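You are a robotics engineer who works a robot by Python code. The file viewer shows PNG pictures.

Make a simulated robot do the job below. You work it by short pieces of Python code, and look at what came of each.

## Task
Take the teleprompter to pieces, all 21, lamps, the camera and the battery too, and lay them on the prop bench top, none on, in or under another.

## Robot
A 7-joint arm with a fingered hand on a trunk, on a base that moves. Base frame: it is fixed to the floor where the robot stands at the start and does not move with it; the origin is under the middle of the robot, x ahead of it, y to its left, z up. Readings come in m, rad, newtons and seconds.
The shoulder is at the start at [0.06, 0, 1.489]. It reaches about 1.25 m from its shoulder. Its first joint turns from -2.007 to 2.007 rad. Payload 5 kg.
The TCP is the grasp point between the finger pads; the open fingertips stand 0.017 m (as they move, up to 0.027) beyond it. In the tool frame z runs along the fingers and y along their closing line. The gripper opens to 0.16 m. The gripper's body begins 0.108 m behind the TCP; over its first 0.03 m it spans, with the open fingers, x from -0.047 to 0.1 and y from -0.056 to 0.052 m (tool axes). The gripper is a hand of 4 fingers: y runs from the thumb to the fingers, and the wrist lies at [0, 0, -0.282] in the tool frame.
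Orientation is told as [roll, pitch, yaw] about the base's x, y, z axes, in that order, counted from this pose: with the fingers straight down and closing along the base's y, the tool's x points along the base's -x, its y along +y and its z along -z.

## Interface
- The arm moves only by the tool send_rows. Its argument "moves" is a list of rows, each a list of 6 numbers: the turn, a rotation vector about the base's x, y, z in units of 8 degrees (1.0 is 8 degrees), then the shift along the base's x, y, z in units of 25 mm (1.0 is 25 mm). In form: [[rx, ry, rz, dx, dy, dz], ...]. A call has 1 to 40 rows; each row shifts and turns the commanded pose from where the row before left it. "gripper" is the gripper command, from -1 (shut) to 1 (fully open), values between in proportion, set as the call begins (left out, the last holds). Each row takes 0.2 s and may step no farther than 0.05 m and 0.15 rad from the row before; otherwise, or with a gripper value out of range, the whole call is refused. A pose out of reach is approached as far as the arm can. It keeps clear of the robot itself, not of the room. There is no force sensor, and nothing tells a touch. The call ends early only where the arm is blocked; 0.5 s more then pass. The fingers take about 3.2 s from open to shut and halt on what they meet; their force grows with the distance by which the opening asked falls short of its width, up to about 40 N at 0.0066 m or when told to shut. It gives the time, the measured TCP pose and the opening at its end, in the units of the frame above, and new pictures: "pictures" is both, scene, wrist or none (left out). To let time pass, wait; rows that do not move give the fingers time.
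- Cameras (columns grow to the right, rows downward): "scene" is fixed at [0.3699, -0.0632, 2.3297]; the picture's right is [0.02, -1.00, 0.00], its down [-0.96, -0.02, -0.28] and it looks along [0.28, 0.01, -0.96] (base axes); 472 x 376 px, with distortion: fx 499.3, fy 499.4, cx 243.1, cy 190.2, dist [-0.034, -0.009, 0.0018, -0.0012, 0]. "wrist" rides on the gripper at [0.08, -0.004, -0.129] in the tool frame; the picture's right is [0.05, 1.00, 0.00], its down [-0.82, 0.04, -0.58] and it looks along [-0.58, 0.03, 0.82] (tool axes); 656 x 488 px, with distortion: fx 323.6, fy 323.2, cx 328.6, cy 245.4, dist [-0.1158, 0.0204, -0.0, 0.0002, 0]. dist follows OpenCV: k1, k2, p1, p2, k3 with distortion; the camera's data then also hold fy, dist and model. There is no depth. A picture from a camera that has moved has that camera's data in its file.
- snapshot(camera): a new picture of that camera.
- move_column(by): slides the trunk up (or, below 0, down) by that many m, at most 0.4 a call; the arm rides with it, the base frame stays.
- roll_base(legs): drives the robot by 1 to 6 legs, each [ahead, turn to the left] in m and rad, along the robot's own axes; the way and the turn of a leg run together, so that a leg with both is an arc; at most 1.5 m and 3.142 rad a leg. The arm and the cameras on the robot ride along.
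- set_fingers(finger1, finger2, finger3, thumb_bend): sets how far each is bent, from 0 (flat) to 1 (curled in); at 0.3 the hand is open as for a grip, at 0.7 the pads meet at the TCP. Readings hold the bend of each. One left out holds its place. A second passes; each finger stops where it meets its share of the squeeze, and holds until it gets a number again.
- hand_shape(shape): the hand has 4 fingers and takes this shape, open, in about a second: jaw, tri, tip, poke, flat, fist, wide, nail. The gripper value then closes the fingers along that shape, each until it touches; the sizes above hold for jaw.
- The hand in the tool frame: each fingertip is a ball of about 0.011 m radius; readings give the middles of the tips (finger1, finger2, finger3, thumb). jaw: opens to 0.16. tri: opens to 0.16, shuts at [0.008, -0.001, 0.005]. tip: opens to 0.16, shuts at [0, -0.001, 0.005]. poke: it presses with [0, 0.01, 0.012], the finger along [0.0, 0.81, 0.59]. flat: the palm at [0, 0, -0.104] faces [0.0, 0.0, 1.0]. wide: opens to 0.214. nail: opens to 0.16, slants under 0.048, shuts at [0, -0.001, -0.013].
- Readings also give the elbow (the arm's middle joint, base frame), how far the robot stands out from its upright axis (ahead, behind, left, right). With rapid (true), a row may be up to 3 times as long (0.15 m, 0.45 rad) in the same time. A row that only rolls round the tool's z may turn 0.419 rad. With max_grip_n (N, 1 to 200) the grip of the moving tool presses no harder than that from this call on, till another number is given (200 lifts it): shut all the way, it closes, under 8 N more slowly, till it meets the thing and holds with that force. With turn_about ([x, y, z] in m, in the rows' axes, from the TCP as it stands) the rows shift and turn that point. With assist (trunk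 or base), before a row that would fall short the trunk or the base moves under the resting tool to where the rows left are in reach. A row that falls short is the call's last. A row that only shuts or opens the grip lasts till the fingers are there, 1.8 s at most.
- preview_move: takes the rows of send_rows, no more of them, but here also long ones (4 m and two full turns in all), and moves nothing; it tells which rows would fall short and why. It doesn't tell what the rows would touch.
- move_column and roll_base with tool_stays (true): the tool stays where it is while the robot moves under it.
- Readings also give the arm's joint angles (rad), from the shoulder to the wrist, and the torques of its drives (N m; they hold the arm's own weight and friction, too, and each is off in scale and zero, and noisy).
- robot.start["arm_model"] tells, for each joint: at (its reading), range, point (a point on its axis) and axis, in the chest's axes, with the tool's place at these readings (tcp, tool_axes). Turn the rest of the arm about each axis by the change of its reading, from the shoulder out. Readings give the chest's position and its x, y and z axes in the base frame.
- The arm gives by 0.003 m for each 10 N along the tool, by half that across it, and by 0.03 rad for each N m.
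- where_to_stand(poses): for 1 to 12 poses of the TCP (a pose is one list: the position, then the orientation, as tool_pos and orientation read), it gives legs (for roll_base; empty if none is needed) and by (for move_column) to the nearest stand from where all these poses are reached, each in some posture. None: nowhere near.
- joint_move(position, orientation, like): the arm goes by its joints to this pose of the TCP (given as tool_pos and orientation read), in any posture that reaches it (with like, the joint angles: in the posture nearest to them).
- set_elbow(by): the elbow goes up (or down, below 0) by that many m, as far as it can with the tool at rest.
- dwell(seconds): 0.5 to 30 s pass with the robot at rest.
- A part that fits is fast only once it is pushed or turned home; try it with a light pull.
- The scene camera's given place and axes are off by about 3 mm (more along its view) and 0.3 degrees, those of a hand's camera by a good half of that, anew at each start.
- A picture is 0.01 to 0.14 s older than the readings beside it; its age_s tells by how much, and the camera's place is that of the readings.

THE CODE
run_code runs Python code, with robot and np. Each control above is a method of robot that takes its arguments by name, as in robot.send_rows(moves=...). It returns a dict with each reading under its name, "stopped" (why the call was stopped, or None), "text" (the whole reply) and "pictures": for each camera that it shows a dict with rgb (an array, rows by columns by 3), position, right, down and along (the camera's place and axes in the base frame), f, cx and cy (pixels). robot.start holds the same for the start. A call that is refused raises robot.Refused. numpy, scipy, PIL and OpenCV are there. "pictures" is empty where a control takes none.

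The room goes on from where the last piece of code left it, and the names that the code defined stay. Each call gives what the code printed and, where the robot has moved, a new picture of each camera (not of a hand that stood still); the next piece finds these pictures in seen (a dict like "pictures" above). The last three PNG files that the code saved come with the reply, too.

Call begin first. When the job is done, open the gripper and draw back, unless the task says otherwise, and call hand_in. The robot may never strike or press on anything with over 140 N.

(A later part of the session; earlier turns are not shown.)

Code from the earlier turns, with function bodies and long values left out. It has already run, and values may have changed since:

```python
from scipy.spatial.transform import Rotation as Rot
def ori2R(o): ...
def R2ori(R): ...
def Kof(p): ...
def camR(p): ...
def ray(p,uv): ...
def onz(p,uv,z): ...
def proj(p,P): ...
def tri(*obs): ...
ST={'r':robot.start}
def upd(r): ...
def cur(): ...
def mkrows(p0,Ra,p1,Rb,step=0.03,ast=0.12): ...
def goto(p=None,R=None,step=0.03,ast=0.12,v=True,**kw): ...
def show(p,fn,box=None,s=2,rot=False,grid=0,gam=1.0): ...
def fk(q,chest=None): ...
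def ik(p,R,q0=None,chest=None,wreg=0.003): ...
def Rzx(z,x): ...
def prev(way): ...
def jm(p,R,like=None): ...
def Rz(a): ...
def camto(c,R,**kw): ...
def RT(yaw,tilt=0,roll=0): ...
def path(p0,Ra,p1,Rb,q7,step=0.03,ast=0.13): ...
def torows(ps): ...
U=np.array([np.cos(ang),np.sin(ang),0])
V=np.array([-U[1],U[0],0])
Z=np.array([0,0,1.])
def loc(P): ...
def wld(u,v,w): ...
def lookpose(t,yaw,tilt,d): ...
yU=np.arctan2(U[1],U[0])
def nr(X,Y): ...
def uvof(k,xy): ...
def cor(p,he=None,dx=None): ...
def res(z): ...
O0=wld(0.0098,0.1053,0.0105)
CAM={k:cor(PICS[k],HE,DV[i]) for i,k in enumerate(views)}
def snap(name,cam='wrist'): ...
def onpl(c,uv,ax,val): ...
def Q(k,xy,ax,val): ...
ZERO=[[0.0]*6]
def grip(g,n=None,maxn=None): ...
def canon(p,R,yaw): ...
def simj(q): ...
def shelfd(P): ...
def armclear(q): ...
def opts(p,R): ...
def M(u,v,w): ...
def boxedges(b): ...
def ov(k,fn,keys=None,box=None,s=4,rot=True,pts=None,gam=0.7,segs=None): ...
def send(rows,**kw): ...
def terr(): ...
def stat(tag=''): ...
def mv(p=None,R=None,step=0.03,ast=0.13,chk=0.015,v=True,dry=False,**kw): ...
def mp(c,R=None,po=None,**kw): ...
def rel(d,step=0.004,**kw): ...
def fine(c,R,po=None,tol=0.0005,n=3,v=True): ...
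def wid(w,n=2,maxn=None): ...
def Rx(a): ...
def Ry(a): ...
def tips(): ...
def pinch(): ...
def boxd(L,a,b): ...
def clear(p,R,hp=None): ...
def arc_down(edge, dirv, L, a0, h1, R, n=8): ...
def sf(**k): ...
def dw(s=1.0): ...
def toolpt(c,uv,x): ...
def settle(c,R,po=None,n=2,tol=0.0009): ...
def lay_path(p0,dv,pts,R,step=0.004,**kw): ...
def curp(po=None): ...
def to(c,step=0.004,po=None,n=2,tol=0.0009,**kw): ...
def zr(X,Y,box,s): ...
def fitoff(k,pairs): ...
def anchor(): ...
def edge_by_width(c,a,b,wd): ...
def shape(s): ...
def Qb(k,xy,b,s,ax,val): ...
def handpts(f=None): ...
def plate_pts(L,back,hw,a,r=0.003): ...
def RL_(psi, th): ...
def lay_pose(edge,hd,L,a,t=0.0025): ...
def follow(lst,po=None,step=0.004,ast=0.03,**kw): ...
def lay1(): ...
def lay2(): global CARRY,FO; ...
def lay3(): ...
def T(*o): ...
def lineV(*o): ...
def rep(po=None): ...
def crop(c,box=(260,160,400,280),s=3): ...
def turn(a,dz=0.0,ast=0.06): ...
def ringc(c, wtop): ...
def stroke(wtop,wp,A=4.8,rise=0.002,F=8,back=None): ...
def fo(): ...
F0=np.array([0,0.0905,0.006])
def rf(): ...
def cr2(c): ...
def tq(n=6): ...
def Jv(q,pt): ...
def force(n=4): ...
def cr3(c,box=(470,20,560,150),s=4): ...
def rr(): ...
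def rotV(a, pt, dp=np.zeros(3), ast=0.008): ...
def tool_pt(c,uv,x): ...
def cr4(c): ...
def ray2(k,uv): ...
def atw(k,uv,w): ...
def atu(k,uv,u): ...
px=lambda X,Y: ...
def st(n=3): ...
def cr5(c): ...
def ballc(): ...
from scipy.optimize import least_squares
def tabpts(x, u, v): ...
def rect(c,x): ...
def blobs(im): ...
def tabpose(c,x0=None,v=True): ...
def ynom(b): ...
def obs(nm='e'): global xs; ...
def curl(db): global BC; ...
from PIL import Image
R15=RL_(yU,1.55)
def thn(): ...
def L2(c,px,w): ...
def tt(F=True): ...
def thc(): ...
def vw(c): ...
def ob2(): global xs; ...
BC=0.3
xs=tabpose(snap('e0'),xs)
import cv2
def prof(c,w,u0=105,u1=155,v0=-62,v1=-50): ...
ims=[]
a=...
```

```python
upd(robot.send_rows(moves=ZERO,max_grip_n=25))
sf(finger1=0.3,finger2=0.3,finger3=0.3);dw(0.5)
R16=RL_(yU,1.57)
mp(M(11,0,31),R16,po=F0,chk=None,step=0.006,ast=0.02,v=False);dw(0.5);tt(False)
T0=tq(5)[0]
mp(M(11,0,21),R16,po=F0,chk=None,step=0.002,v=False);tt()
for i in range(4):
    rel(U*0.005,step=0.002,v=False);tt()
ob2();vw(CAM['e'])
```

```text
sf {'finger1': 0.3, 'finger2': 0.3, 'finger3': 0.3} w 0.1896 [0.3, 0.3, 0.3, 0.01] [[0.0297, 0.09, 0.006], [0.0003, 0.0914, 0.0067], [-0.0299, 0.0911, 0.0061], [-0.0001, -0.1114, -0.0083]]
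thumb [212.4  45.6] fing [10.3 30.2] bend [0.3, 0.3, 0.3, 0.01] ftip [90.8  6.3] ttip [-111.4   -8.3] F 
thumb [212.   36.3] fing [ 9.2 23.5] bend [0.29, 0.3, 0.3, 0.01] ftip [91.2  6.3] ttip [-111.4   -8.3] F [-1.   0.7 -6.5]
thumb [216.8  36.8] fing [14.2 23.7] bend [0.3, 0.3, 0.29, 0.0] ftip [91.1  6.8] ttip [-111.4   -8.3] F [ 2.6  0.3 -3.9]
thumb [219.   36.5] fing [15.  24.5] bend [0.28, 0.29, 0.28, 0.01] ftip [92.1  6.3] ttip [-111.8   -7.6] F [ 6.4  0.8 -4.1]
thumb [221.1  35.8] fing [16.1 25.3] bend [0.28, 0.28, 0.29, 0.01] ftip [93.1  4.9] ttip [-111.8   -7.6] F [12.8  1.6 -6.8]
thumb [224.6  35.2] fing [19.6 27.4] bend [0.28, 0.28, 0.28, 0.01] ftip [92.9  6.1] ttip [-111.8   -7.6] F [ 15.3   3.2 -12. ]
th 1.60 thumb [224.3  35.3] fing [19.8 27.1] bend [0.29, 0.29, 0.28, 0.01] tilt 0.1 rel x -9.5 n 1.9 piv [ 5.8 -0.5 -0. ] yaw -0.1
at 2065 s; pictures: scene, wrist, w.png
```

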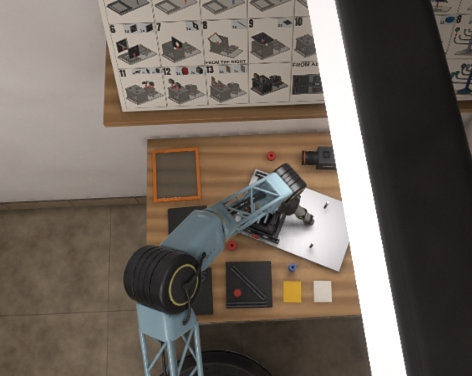

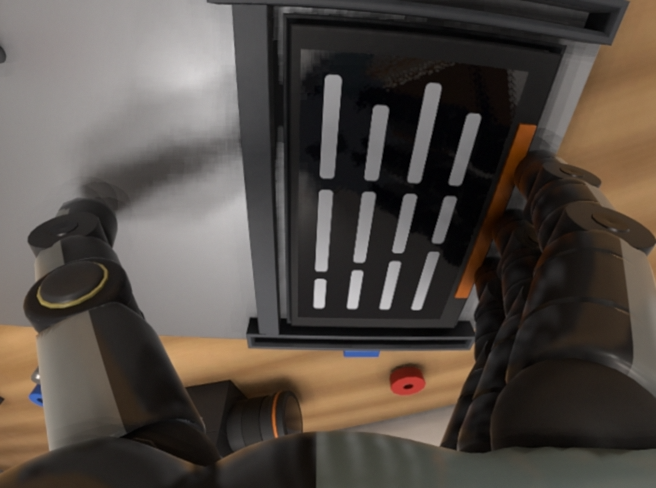

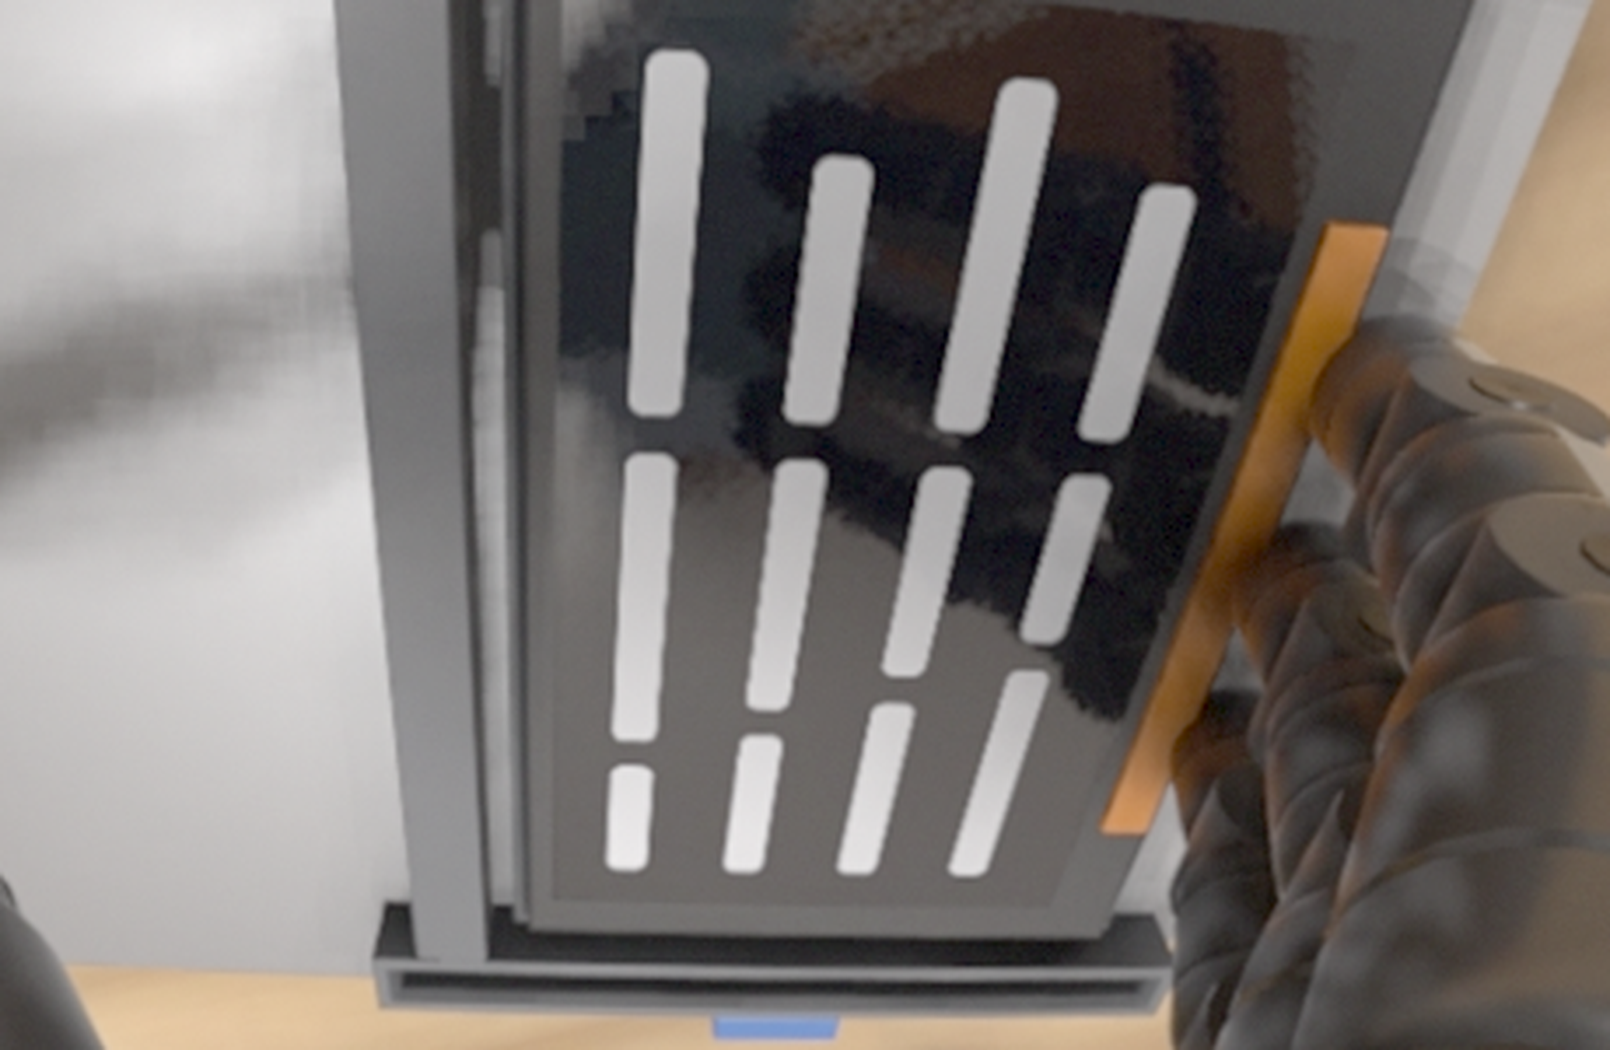

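```python
def cb(): return np.round(loc(ST['cmd'][0]+ST['cmd'][1]@F0)*1000,1)
for i,(dz,du) in enumerate([(1.5,1),(1.5,1),(1.5,0),(1.5,0),(1.2,0),(1.2,0),(1.2,0)]):
    rotV(-0.08,ST['cmd'][0]+ST['cmd'][1]@F0,dp=(Z*dz+U*du)/1000,ast=0.04);a,x_,n_=ob2();print('   cmd',cb(),np.round(fo()[1:]*1000,1))
    if n_>8: break
vw(CAM['e'])
```

```text
th 1.51 thumb [224.4  51.8] fing [20.9 26.9] bend [0.28, 0.28, 0.28, 0.01] tilt 0.3 rel x -7.9 n 2.0 piv [ 5.3  1.  -0.7] yaw -0.0
   cmd [32.  -0.  22.5] [92.8  5.9]
th 1.44 thumb [222.8  68.1] fing [21.4 28.4] bend [0.28, 0.28, 0.27, 0.01] tilt 0.5 rel x -7.0 n 3.4 piv [ 4.9  1.1 -1. ] yaw -0.1
   cmd [33. -0. 24.] [93.   5.5]
th 1.35 thumb [218.5  86.9] fing [21.3 29.1] bend [0.28, 0.28, 0.28, 0.01] tilt 1.9 rel x -8.1 n 2.7 piv [ 5.8  0.3 -2.3] yaw -0.1
   cmd [33.  -0.  25.5] [93.2  5.8]
th 1.27 thumb [213.7 102.7] fing [21.6 29.7] bend [0.29, 0.29, 0.28, 0.01] tilt 2.7 rel x -7.7 n 1.6 piv [ 5.7  0.5 -2.2] yaw -0.1
   cmd [33. -0. 27.] [93.2  5.8]
th 1.20 thumb [207.9 116.5] fing [23.1 30.3] bend [0.29, 0.29, 0.28, 0.01] tilt 3.4 rel x -6.8 n 0.1 piv [ 6.2 -0.1 -1.5] yaw 0.2
   cmd [33.  -0.  28.2] [91.7  5.4]
th 1.11 thumb [200.9 132.8] fing [23.9 31.5] bend [0.29, 0.29, 0.29, 0.01] tilt 2.8 rel x -6.3 n 1.7 piv [ 6.4  1.9 -0.6] yaw -0.4
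   cmd [33.  -0.  29.4] [91.7  5.4]
th 1.04 thumb [192.  146.6] fing [22.7 32.8] bend [0.29, 0.29, 0.29, 0.01] tilt 3.6 rel x -8.3 n 0.0 piv [7.3 2.4 0.9] yaw -0.7
   cmd [33.  -0.  30.6] [91.7  5.4]
at 2071 s; pictures: scene, wrist, w.png
```

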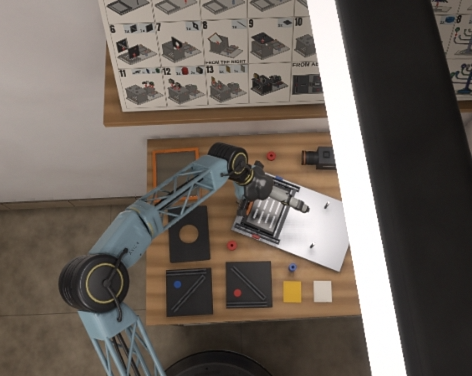

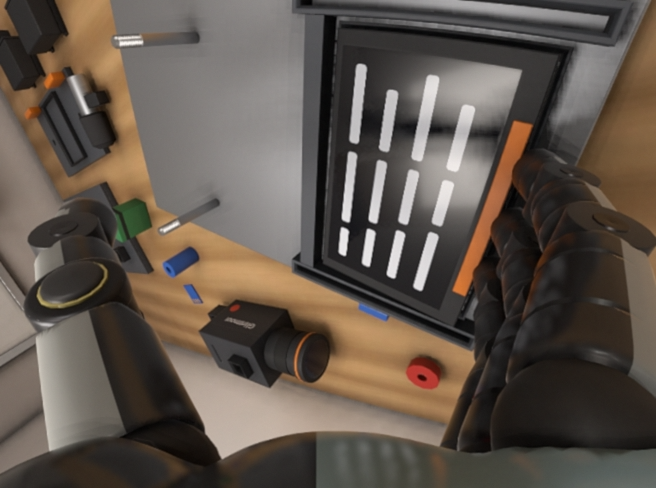

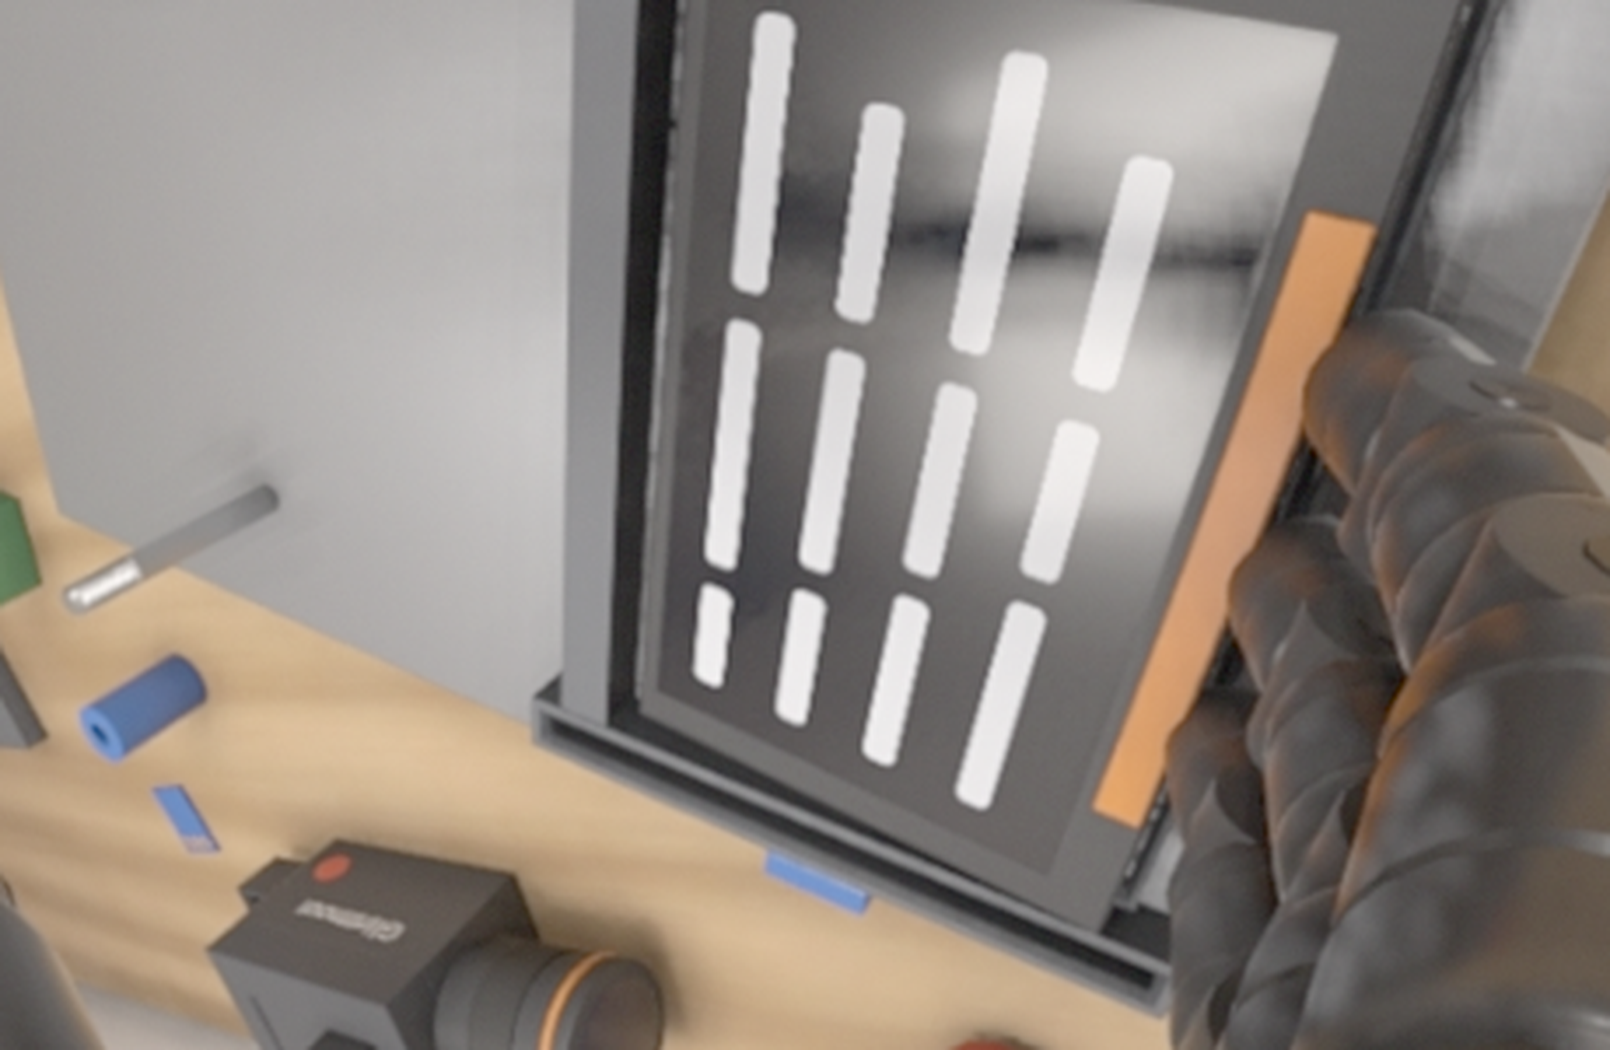

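```python
PV=np.array([134.5,20.2])
def pol(p):
    l=loc(p)*1000;d=np.array([PV[0]-l[0],l[2]-PV[1]]);return np.hypot(*d),np.arctan2(d[1],d[0])
def cth():
    z=ST['cmd'][1][:,2];return np.arctan2(-z[2],z@U)
def arc(th,r,ang,F=None,n=3):
    F=F0 if F is None else F
    r0,a0=pol(ST['cmd'][0]+ST['cmd'][1]@F);t0=cth();ps=[ST['cmd']]
    for i in range(1,n+1):
        s=i/n;R=RL_(yU,t0+(th-t0)*s);rr_=r0+(r-r0)*s;aa=a0+(ang-a0)*s
        ps.append((M(PV[0]-rr_*np.cos(aa),0,PV[1]+rr_*np.sin(aa))-R@F,R))
    m=clear(*ps[-1]);assert min(m['wall'],m['shelf'],m['bench'],m['placed'])>0.01,m
    r_=send(torows(ps)+ZERO);assert not r_['stopped'],r_['text']
def lagr():
    f=fo();ra,aa=pol(curp(f));rc,ac=pol(ST['cmd'][0]+ST['cmd'][1]@f)
    print('    r act %.1f cmd %.1f lag %.1f | ang act %.3f cmd %.3f | ftip'%(ra,rc,ra-rc,aa,ac),np.round(f[1:]*1000,1),'q',np.round(ST['r']['joint angles'],2));return ra,rc,aa,ac
lagr();print(cth())
th_=cth();an_=pol(ST['cmd'][0]+ST['cmd'][1]@F0)[1]
for i in range(4):
    th_-=0.07;an_+=0.04;arc(th_,102.5,an_);xs[3]+=0.05;a,x_,n_=ob2();ra,rc,aa,ac=lagr()
    if n_>5 or ra-rc<4: break
vw(CAM['e'])
```

```text
r act 112.5 cmd 103.4 lag 9.1 | ang act 0.113 cmd 0.100 | ftip [91.7  5.4] q [-0.4   1.09 -1.05  1.55  0.44  1.   -1.67]
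1.0100000000000164
th 0.98 thumb [184.7 160.2] fing [23.7 35.4] bend [0.3, 0.29, 0.29, 0.01] tilt 7.4 rel x -7.8 n -3.5 piv [ 7.5  1.2 -0.5] yaw 0.0
    r act 111.9 cmd 103.4 lag 8.4 | ang act 0.136 cmd 0.138 | ftip [91.5  5.7] q [-0.44  1.13 -1.1   1.53  0.42  1.03 -1.64]
th 0.91 thumb [175.2 176.6] fing [23.7 41. ] bend [0.3, 0.3, 0.29, 0.01] tilt 10.1 rel x -9.8 n -2.1 piv [ 8.7 -0.2 -1.9] yaw 0.2
    r act 112.7 cmd 102.7 lag 10.1 | ang act 0.186 cmd 0.177 | ftip [91.   6.2] q [-0.46  1.16 -1.13  1.51  0.38  1.06 -1.61]
th 0.84 thumb [165.6 192.7] fing [25.2 47.5] bend [0.3, 0.3, 0.3, 0.01] tilt 13.0 rel x -10.4 n -1.4 piv [ 9.5  0.4 -1.9] yaw 0.1
    r act 112.6 cmd 101.9 lag 10.7 | ang act 0.244 cmd 0.222 | ftip [90.2  6.5] q [-0.48  1.19 -1.15  1.49  0.34  1.09 -1.58]
th 0.77 thumb [154.9 205.3] fing [26.1 51.1] bend [0.31, 0.31, 0.3, 0.0] tilt 15.4 rel x -11.1 n -3.1 piv [10.4  1.9 -1.5] yaw 0.3
    r act 112.7 cmd 101.5 lag 11.2 | ang act 0.277 cmd 0.273 | ftip [89.1  6.4] q [-0.5   1.23 -1.18  1.46  0.3   1.12 -1.55]
at 2075 s; pictures: scene, wrist, w.png
```

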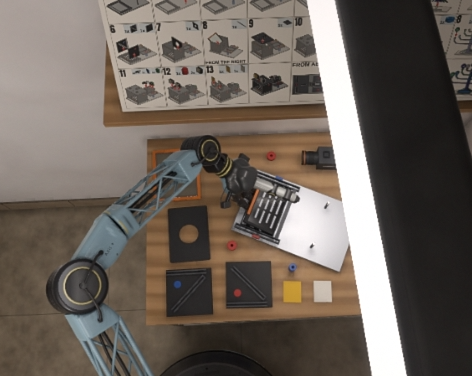

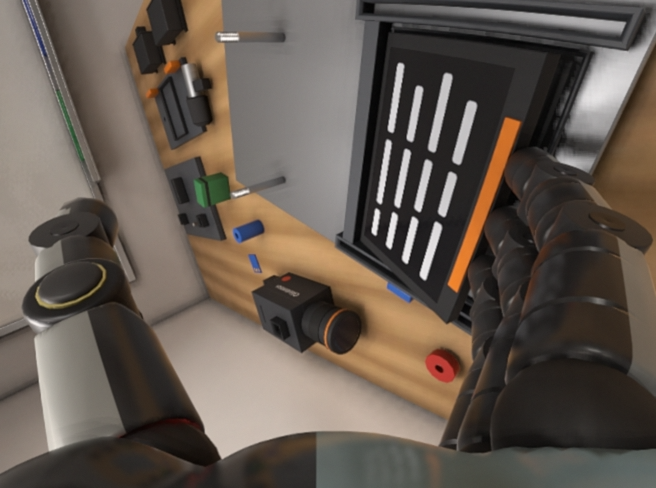

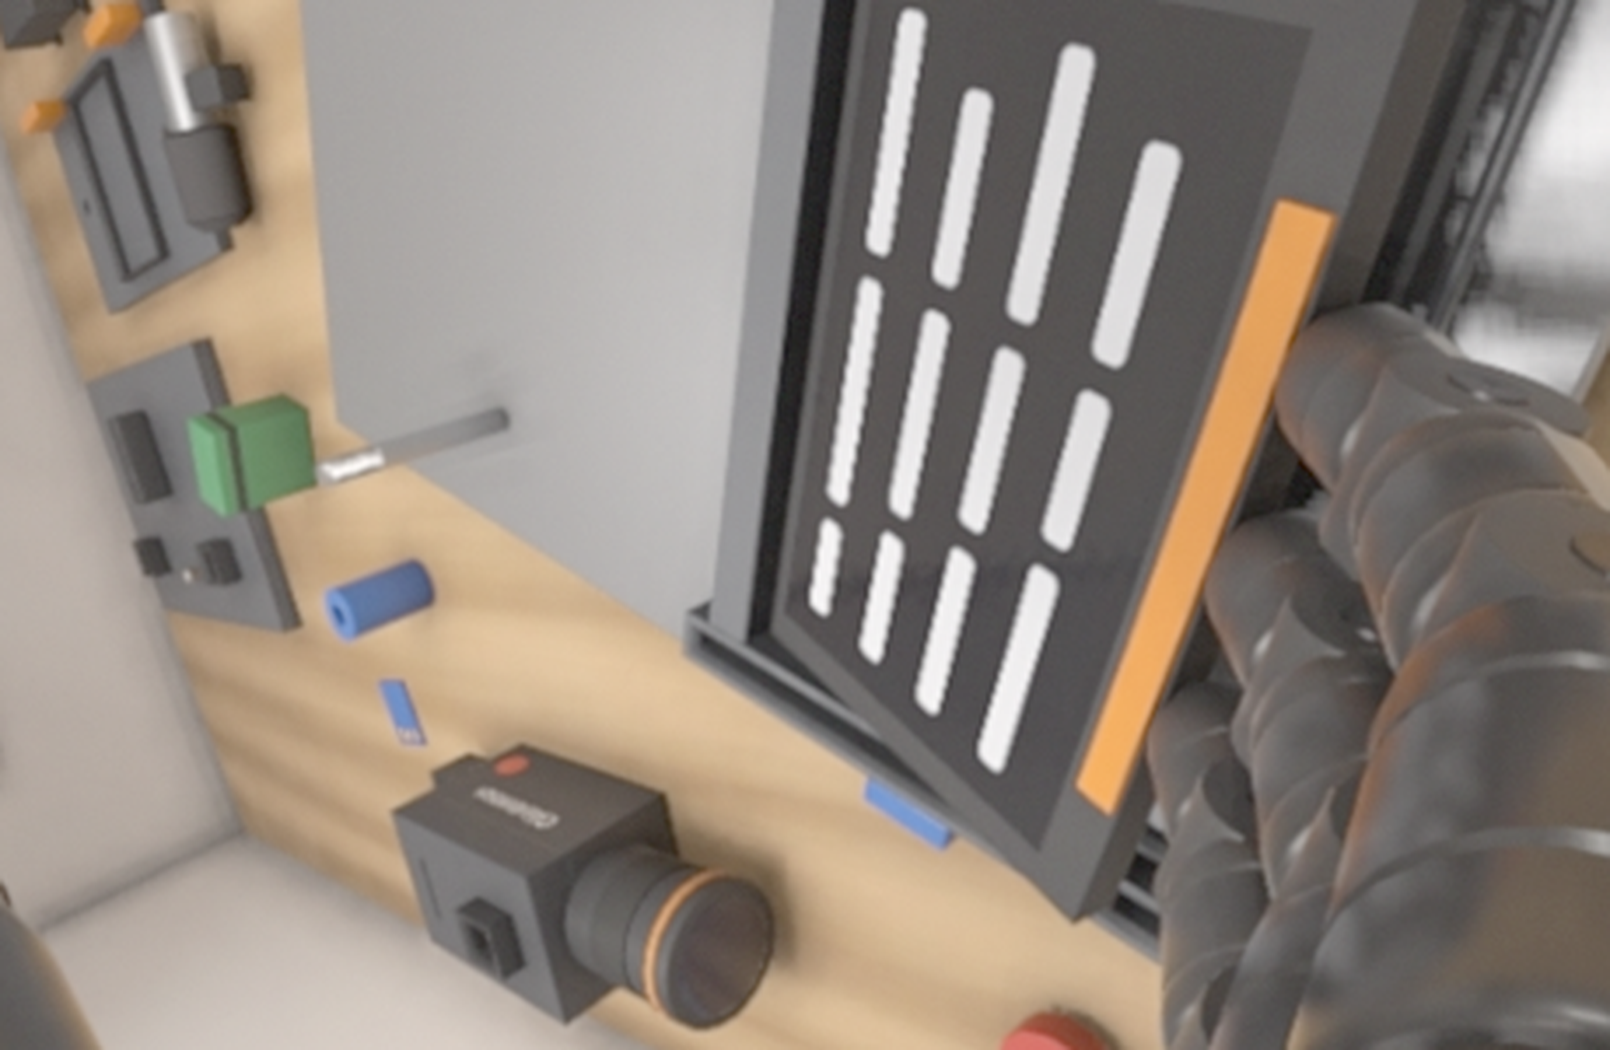

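```python
for i in range(4):
    th_-=0.07;an_+=0.04;arc(th_,104.5,an_);xs[3]+=0.05;a,x_,n_=ob2();ra,rc,aa,ac=lagr()
    if n_>5 or ra-rc<4.5: break
def vw2(c): Image.fromarray(np.clip((c['rgb'][0:420,256:656]/255.)**0.5*255,0,255).astype(np.uint8)).resize((1400,1470),Image.LANCZOS).save('w.png')
vw2(CAM['e'])
```

```text
th 0.70 thumb [144.4 219.2] fing [28.6 56.4] bend [0.31, 0.31, 0.3, 0.0] tilt 18.9 rel x -10.5 n -1.9 piv [10.   1.8 -3.8] yaw 0.4
    r act 112.0 cmd 102.4 lag 9.6 | ang act 0.330 cmd 0.321 | ftip [87.9  7.3] q [-0.52  1.26 -1.2   1.44  0.26  1.16 -1.52]
th 0.63 thumb [133.5 230.8] fing [29.9 60.5] bend [0.32, 0.32, 0.31, 0.0] tilt 22.8 rel x -11.4 n -5.5 piv [10.9  1.1 -4.1] yaw 0.3
    r act 112.1 cmd 102.2 lag 9.9 | ang act 0.368 cmd 0.368 | ftip [87.4  7.6] q [-0.53  1.26 -1.18  1.42  0.18  1.18 -1.46]
th 0.55 thumb [123.1 242.3] fing [28.4 60.2] bend [0.28, 0.28, 0.29, 0.0] tilt 21.8 rel x -13.1 n -5.5 piv [11.7  2.9 -3.3] yaw 0.3
    r act 113.4 cmd 105.0 lag 8.4 | ang act 0.360 cmd 0.360 | ftip [92.9  5.8] q [-0.52  1.27 -1.16  1.39  0.1   1.21 -1.41]
th 0.48 thumb [112.8 251.7] fing [31.6 63.9] bend [0.29, 0.28, 0.29, 0.01] tilt 24.7 rel x -12.1 n -6.3 piv [12.2  0.2 -3.9] yaw -0.0
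    r act 111.8 cmd 104.3 lag 7.5 | ang act 0.401 cmd 0.406 | ftip [92.2  6.2] q [-0.53  1.3  -1.16  1.37  0.04  1.24 -1.37]
at 2080 s; pictures: scene, wrist, w.png
```

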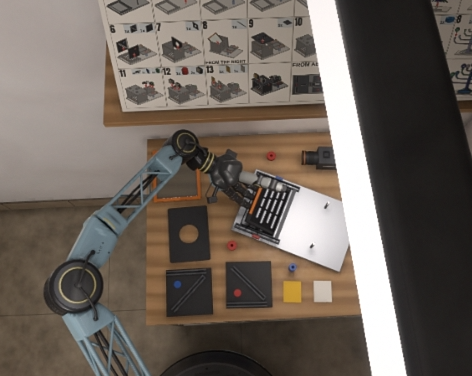

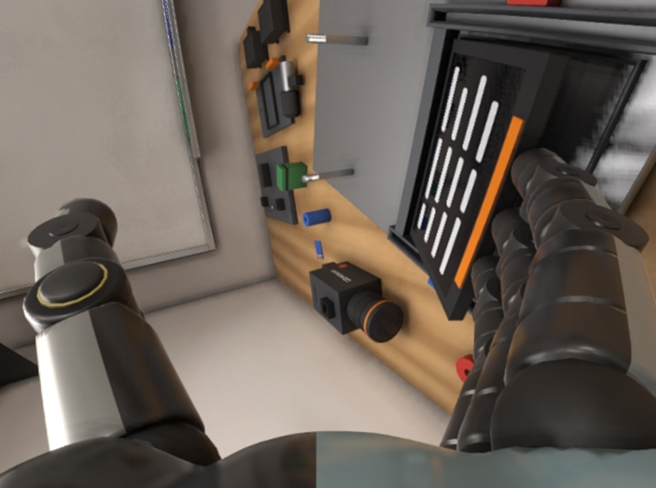

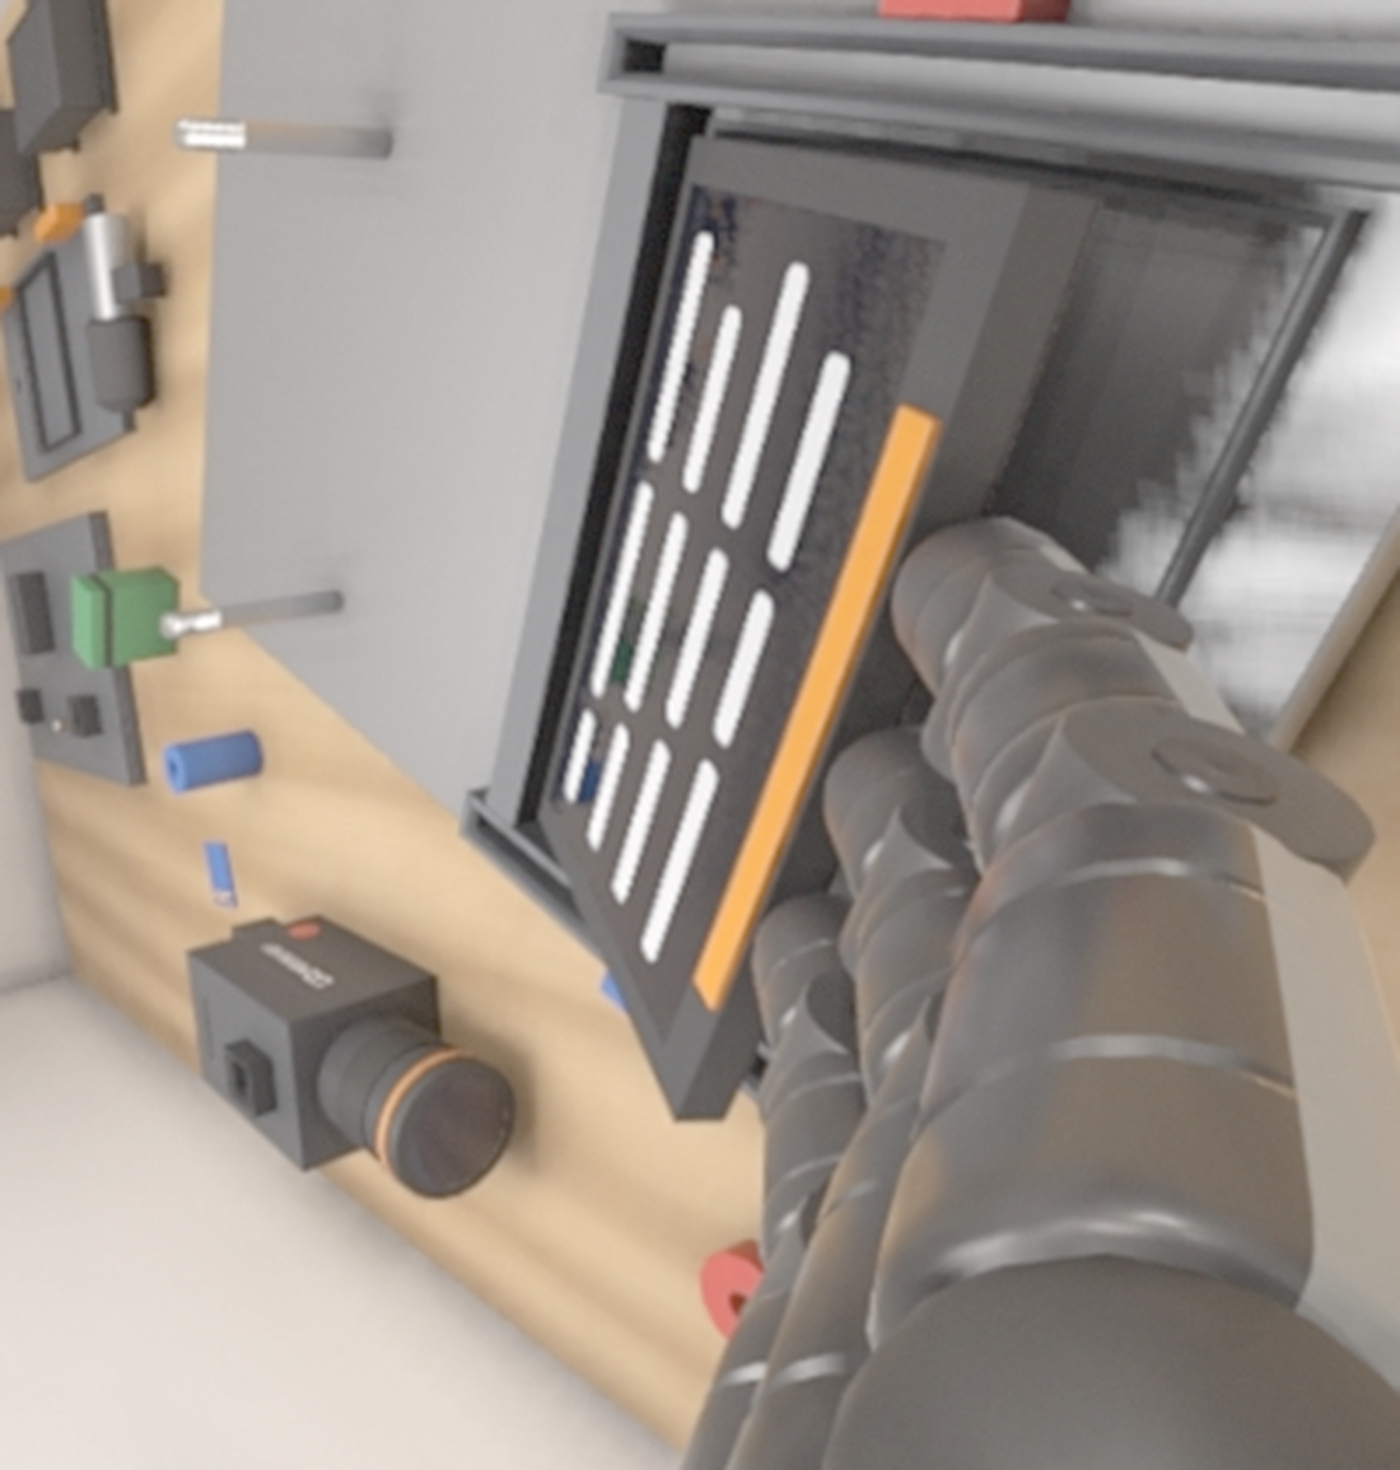

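```python
BC=0.335;upd(robot.set_fingers(finger1=BC,finger2=BC,finger3=BC));xs[3]+=0.06;a,x_,n_=ob2();lagr();print(ST['r']['fingertips'])
vw2(CAM['e'])
```

```text
th 0.47 thumb [114.4 250.8] fing [30.1 60. ] bend [0.26, 0.26, 0.26, 0.01] tilt 22.4 rel x -34.1 n -2.4 piv [ 31.2   7.6 -15.4] yaw 0.2
    r act 111.7 cmd 108.4 lag 3.3 | ang act 0.364 cmd 0.369 | ftip [96.4  2.4] q [-0.53  1.31 -1.16  1.37  0.04  1.24 -1.36]
[[0.0303, 0.0966, 0.0022], [-0.0003, 0.0961, 0.0028], [-0.0301, 0.0965, 0.0023], [0.0006, -0.1119, -0.009]]
at 2081 s; pictures: scene, wrist, w.png
```

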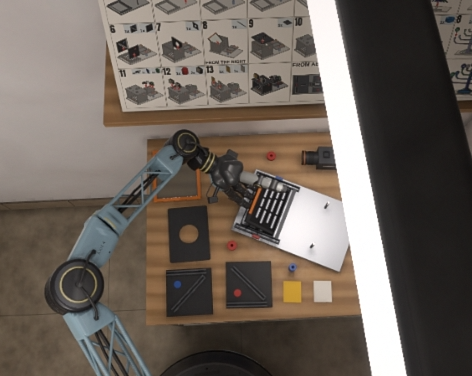

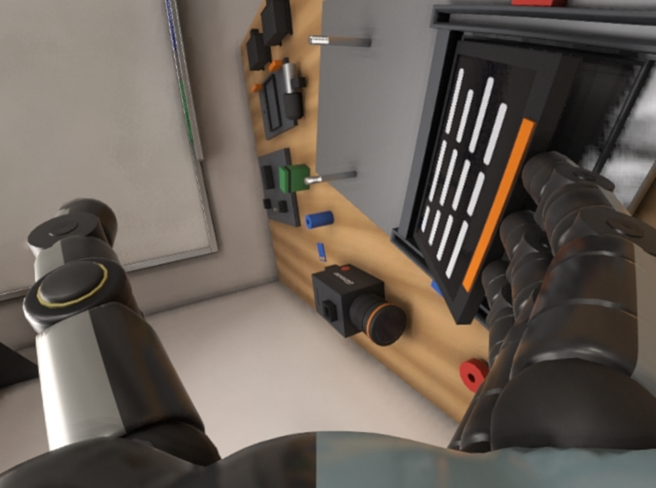

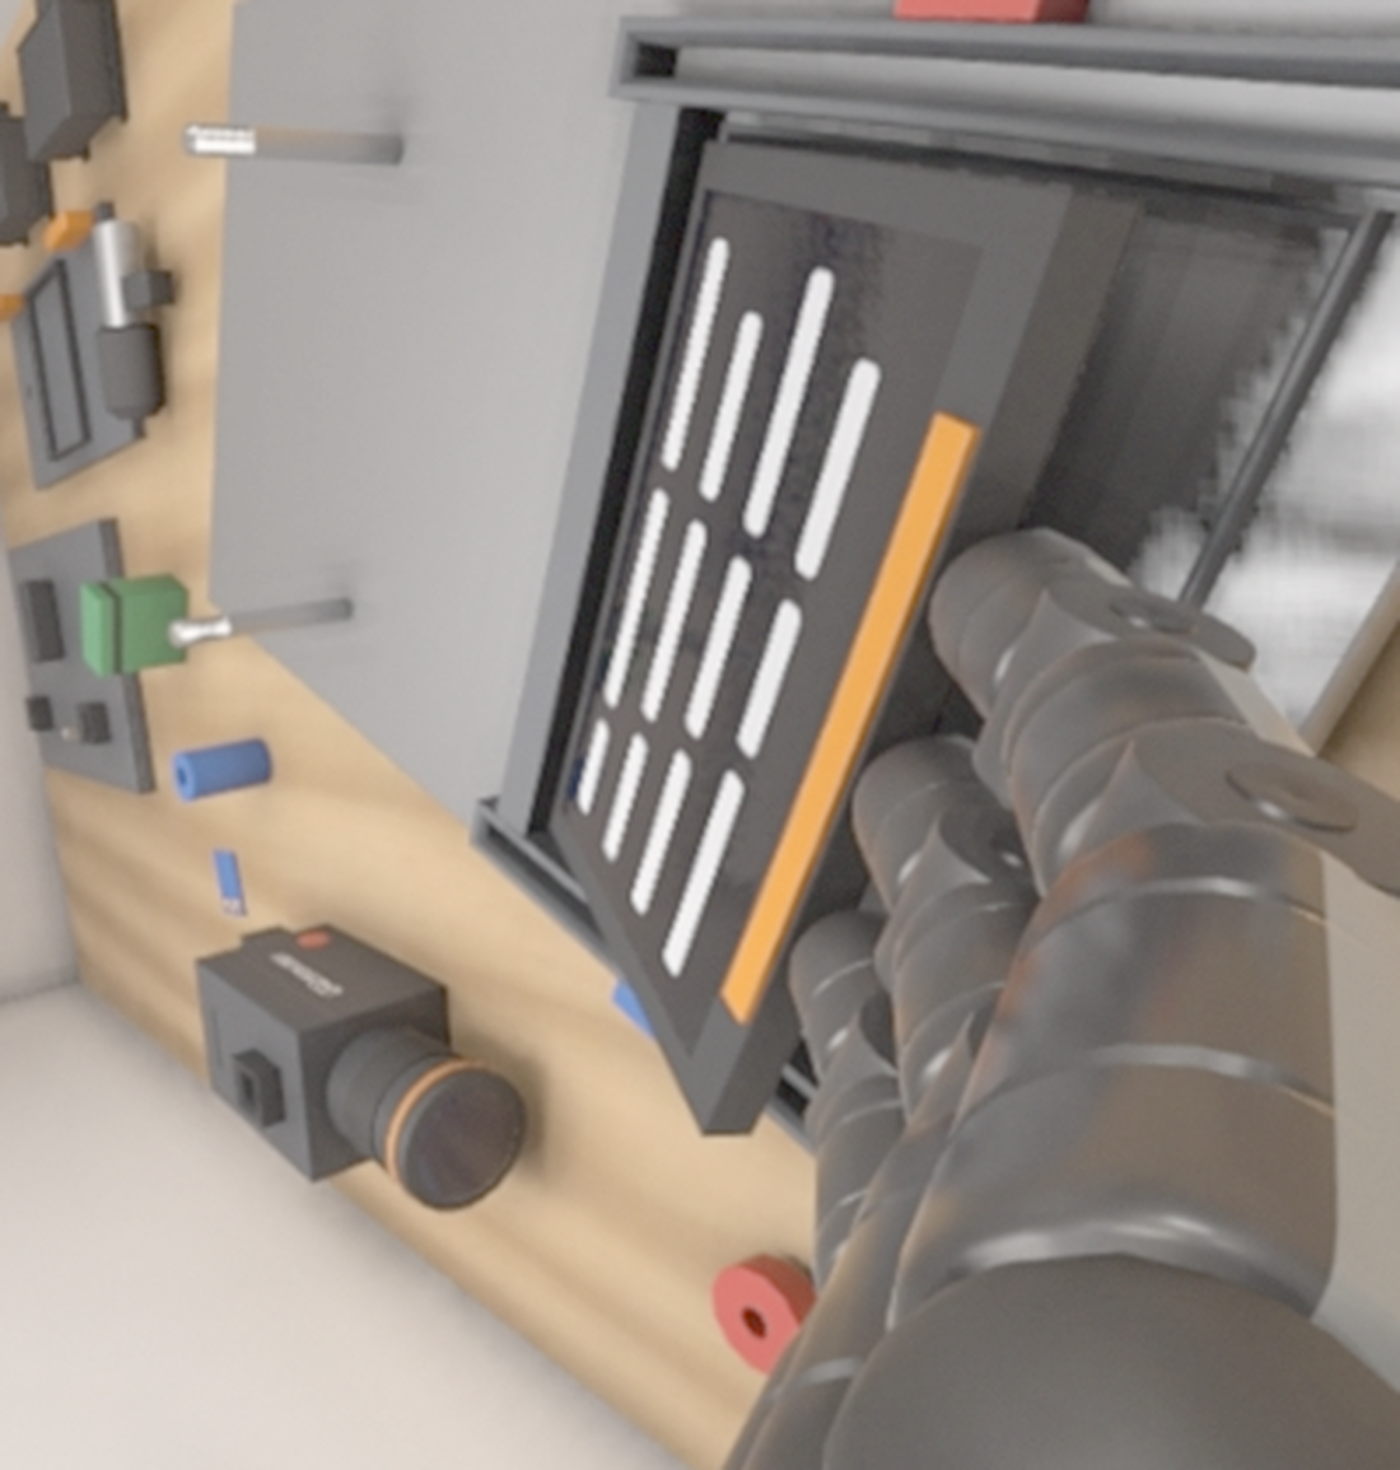

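```python
ra,rc,aa,ac=lagr()
arc(cth(),104.5,ac+0.01,F=fo(),n=2);ra,rc,aa,ac=lagr()
for i in range(3):
    arc(cth()-0.06,104.5,ac+0.04,F=fo());ra,rc,aa,ac=lagr()
    if ra-rc<4.5 or fo()[1]>0.106: break
print(thn(),ST['r']['bend']);vw2(snap('e'))
```

```text
r act 111.7 cmd 108.4 lag 3.3 | ang act 0.364 cmd 0.369 | ftip [96.4  2.4] q [-0.53  1.31 -1.16  1.37  0.04  1.24 -1.36]
    r act 112.8 cmd 106.6 lag 6.2 | ang act 0.367 cmd 0.357 | ftip [98.8  0.5] q [-0.53  1.3  -1.16  1.38  0.04  1.24 -1.36]
    r act 113.7 cmd 106.5 lag 7.3 | ang act 0.367 cmd 0.375 | ftip [101.2  -1.5] q [-0.53  1.3  -1.13  1.36 -0.04  1.25 -1.32]
    r act 115.2 cmd 106.0 lag 9.2 | ang act 0.383 cmd 0.410 | ftip [101.6  -3. ] q [-0.53  1.31 -1.13  1.35 -0.08  1.29 -1.3 ]
    r act 113.9 cmd 104.5 lag 9.4 | ang act 0.423 cmd 0.443 | ftip [102.3  -3.1] q [-0.52  1.31 -1.09  1.33 -0.16  1.32 -1.25]
0.3097939119495144 [0.24, 0.21, 0.2, 0.01]
at 2085 s; pictures: scene, wrist, w.png
```

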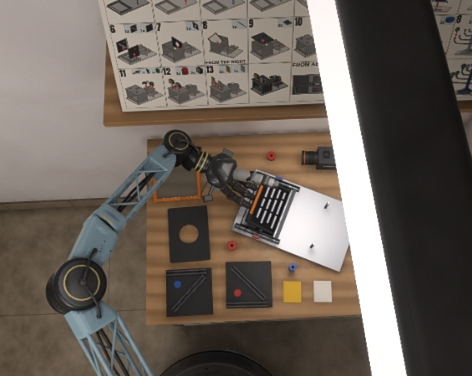

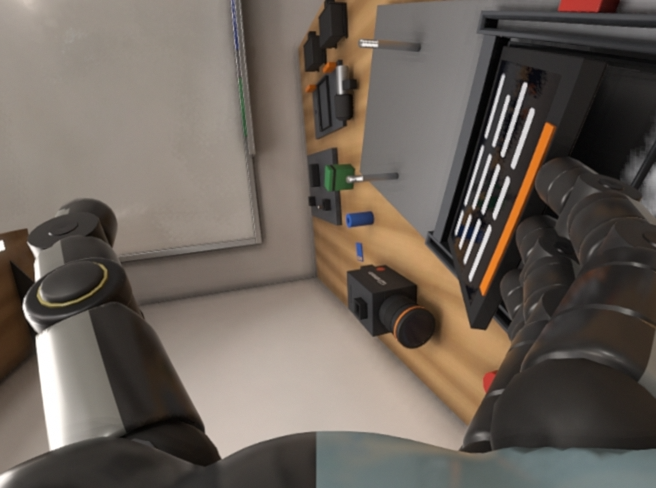

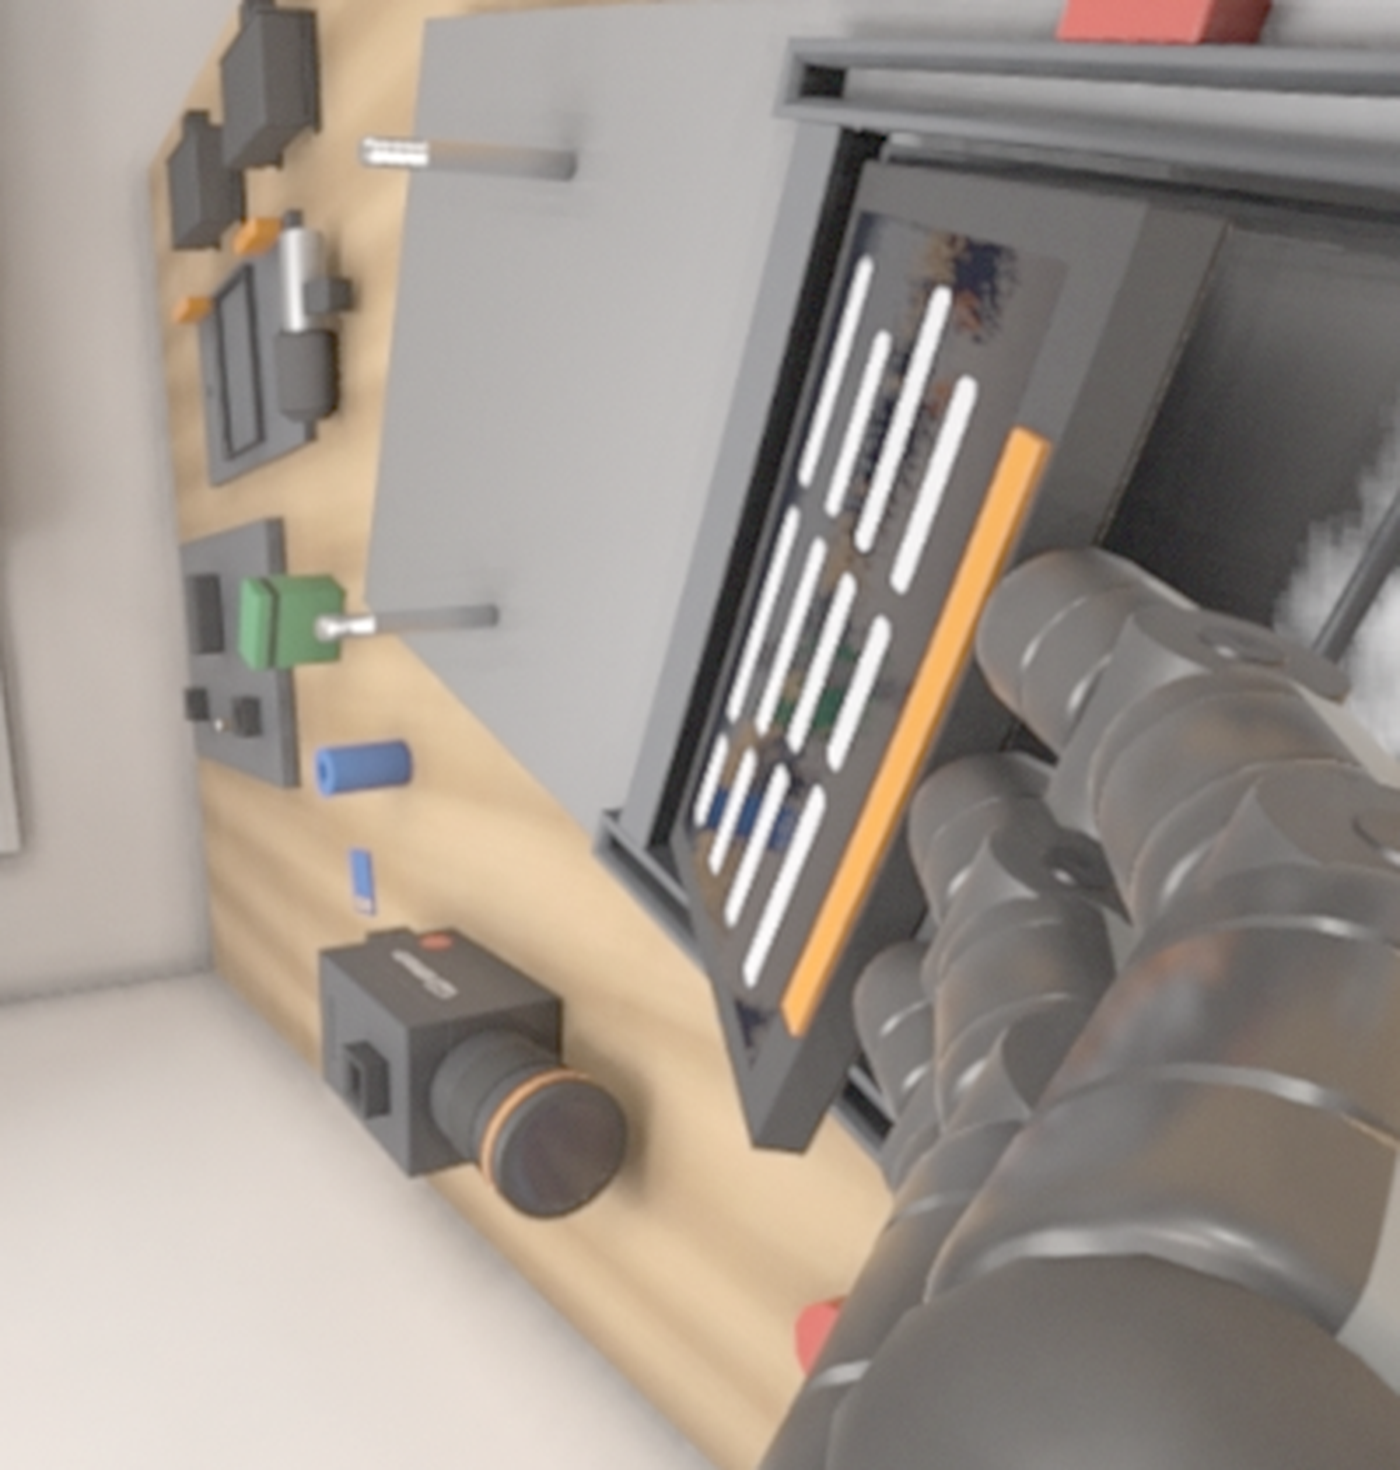

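```python
def tpts(x,P):
    # P in tablet frame (mm): a from the raised edge toward far edge, v, n above top; x: u,v,w of the raised top edge, tilt, roll, yaw
    Q=Rot.from_rotvec([x[4],0,0]).as_matrix()@Rot.from_rotvec([0,0,x[5]]).as_matrix()@Rot.from_rotvec([0,x[3],0]).as_matrix()
    L_=np.array(P,float)@Q.T+x[:3];return O0+(L_[:,:1]*U+L_[:,1:2]*V+L_[:,2:]*Z)/1000,Q
def pnp(c,pr,x0):
    P=[p for p,_ in pr];q=np.array([(256+(a+.5)/3.5-.5,(b+.5)/3.5-.5) for _,(a,b) in pr])
    s=least_squares(lambda x:np.r_[(proj(c,tpts(x,P)[0])-q).ravel(),x[4]*30,x[5]*30],x0,x_scale=[1,1,1,.01,.01,.01]);x=s.x
    Q=tpts(x,P)[1];print('rms %.2f'%np.sqrt(np.mean(s.fun**2)),np.round(x[:3],1),np.round(np.degrees(x[3:]),1));print('balls in tablet frame',np.round((tips()-x[:3])@Q,1).tolist());return x
xt=pnp(CAM['e'],[((0,-78,0),(1148,205)),((0,-78,-11),(1228,222)),((0,78,0),(755,1147)),((0,78,-11),(803,1152)),((104,-78,0),(865,165))],[40,0,68,0.45,0,0])
print(ST['r']['fingertips'])
```

```text
rms 0.89 [41.6 -1.  67.9] [26.3  0.4  0.4]
balls in tablet frame [[-10.0, -30.0, -2.7], [-7.2, 0.4, -6.2], [-10.9, 29.9, -8.4], [-47.1, 1.4, 205.1]]
[[0.0302, 0.0994, -0.0031], [-0.0003, 0.103, -0.001], [-0.0299, 0.1044, -0.0052], [0.0006, -0.1119, -0.009]]
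at 2085 s; pictures: none, as the robot has not moved
```

```python
for i in range(3):
    arc(cth()-0.045,104.5,ac+0.055,F=fo());ra,rc,aa,ac=lagr()
    if ra-rc<4.5 or fo()[1]>0.108: break
print(thn(),ST['r']['bend'],ST['r']['fingertips']);vw2(snap('e'))
```

```text
r act 115.4 cmd 105.2 lag 10.2 | ang act 0.462 cmd 0.489 | ftip [103.  -4.] q [-0.53  1.32 -1.1   1.32 -0.18  1.33 -1.25]
    r act 113.2 cmd 104.5 lag 8.7 | ang act 0.508 cmd 0.544 | ftip [103.  -4.] q [-0.53  1.34 -1.11  1.31 -0.2   1.35 -1.24]
    r act 113.3 cmd 105.0 lag 8.3 | ang act 0.577 cmd 0.614 | ftip [101.4  -3.8] q [-0.54  1.36 -1.13  1.31 -0.22  1.37 -1.24]
0.1737967384146003 [0.24, 0.2, 0.23, 0.01] [[0.0298, 0.0992, -0.0042], [-0.0002, 0.1036, -0.0023], [-0.0303, 0.1014, -0.0048], [0.0006, -0.1119, -0.009]]
at 2088 s; pictures: scene, wrist, w.png
```

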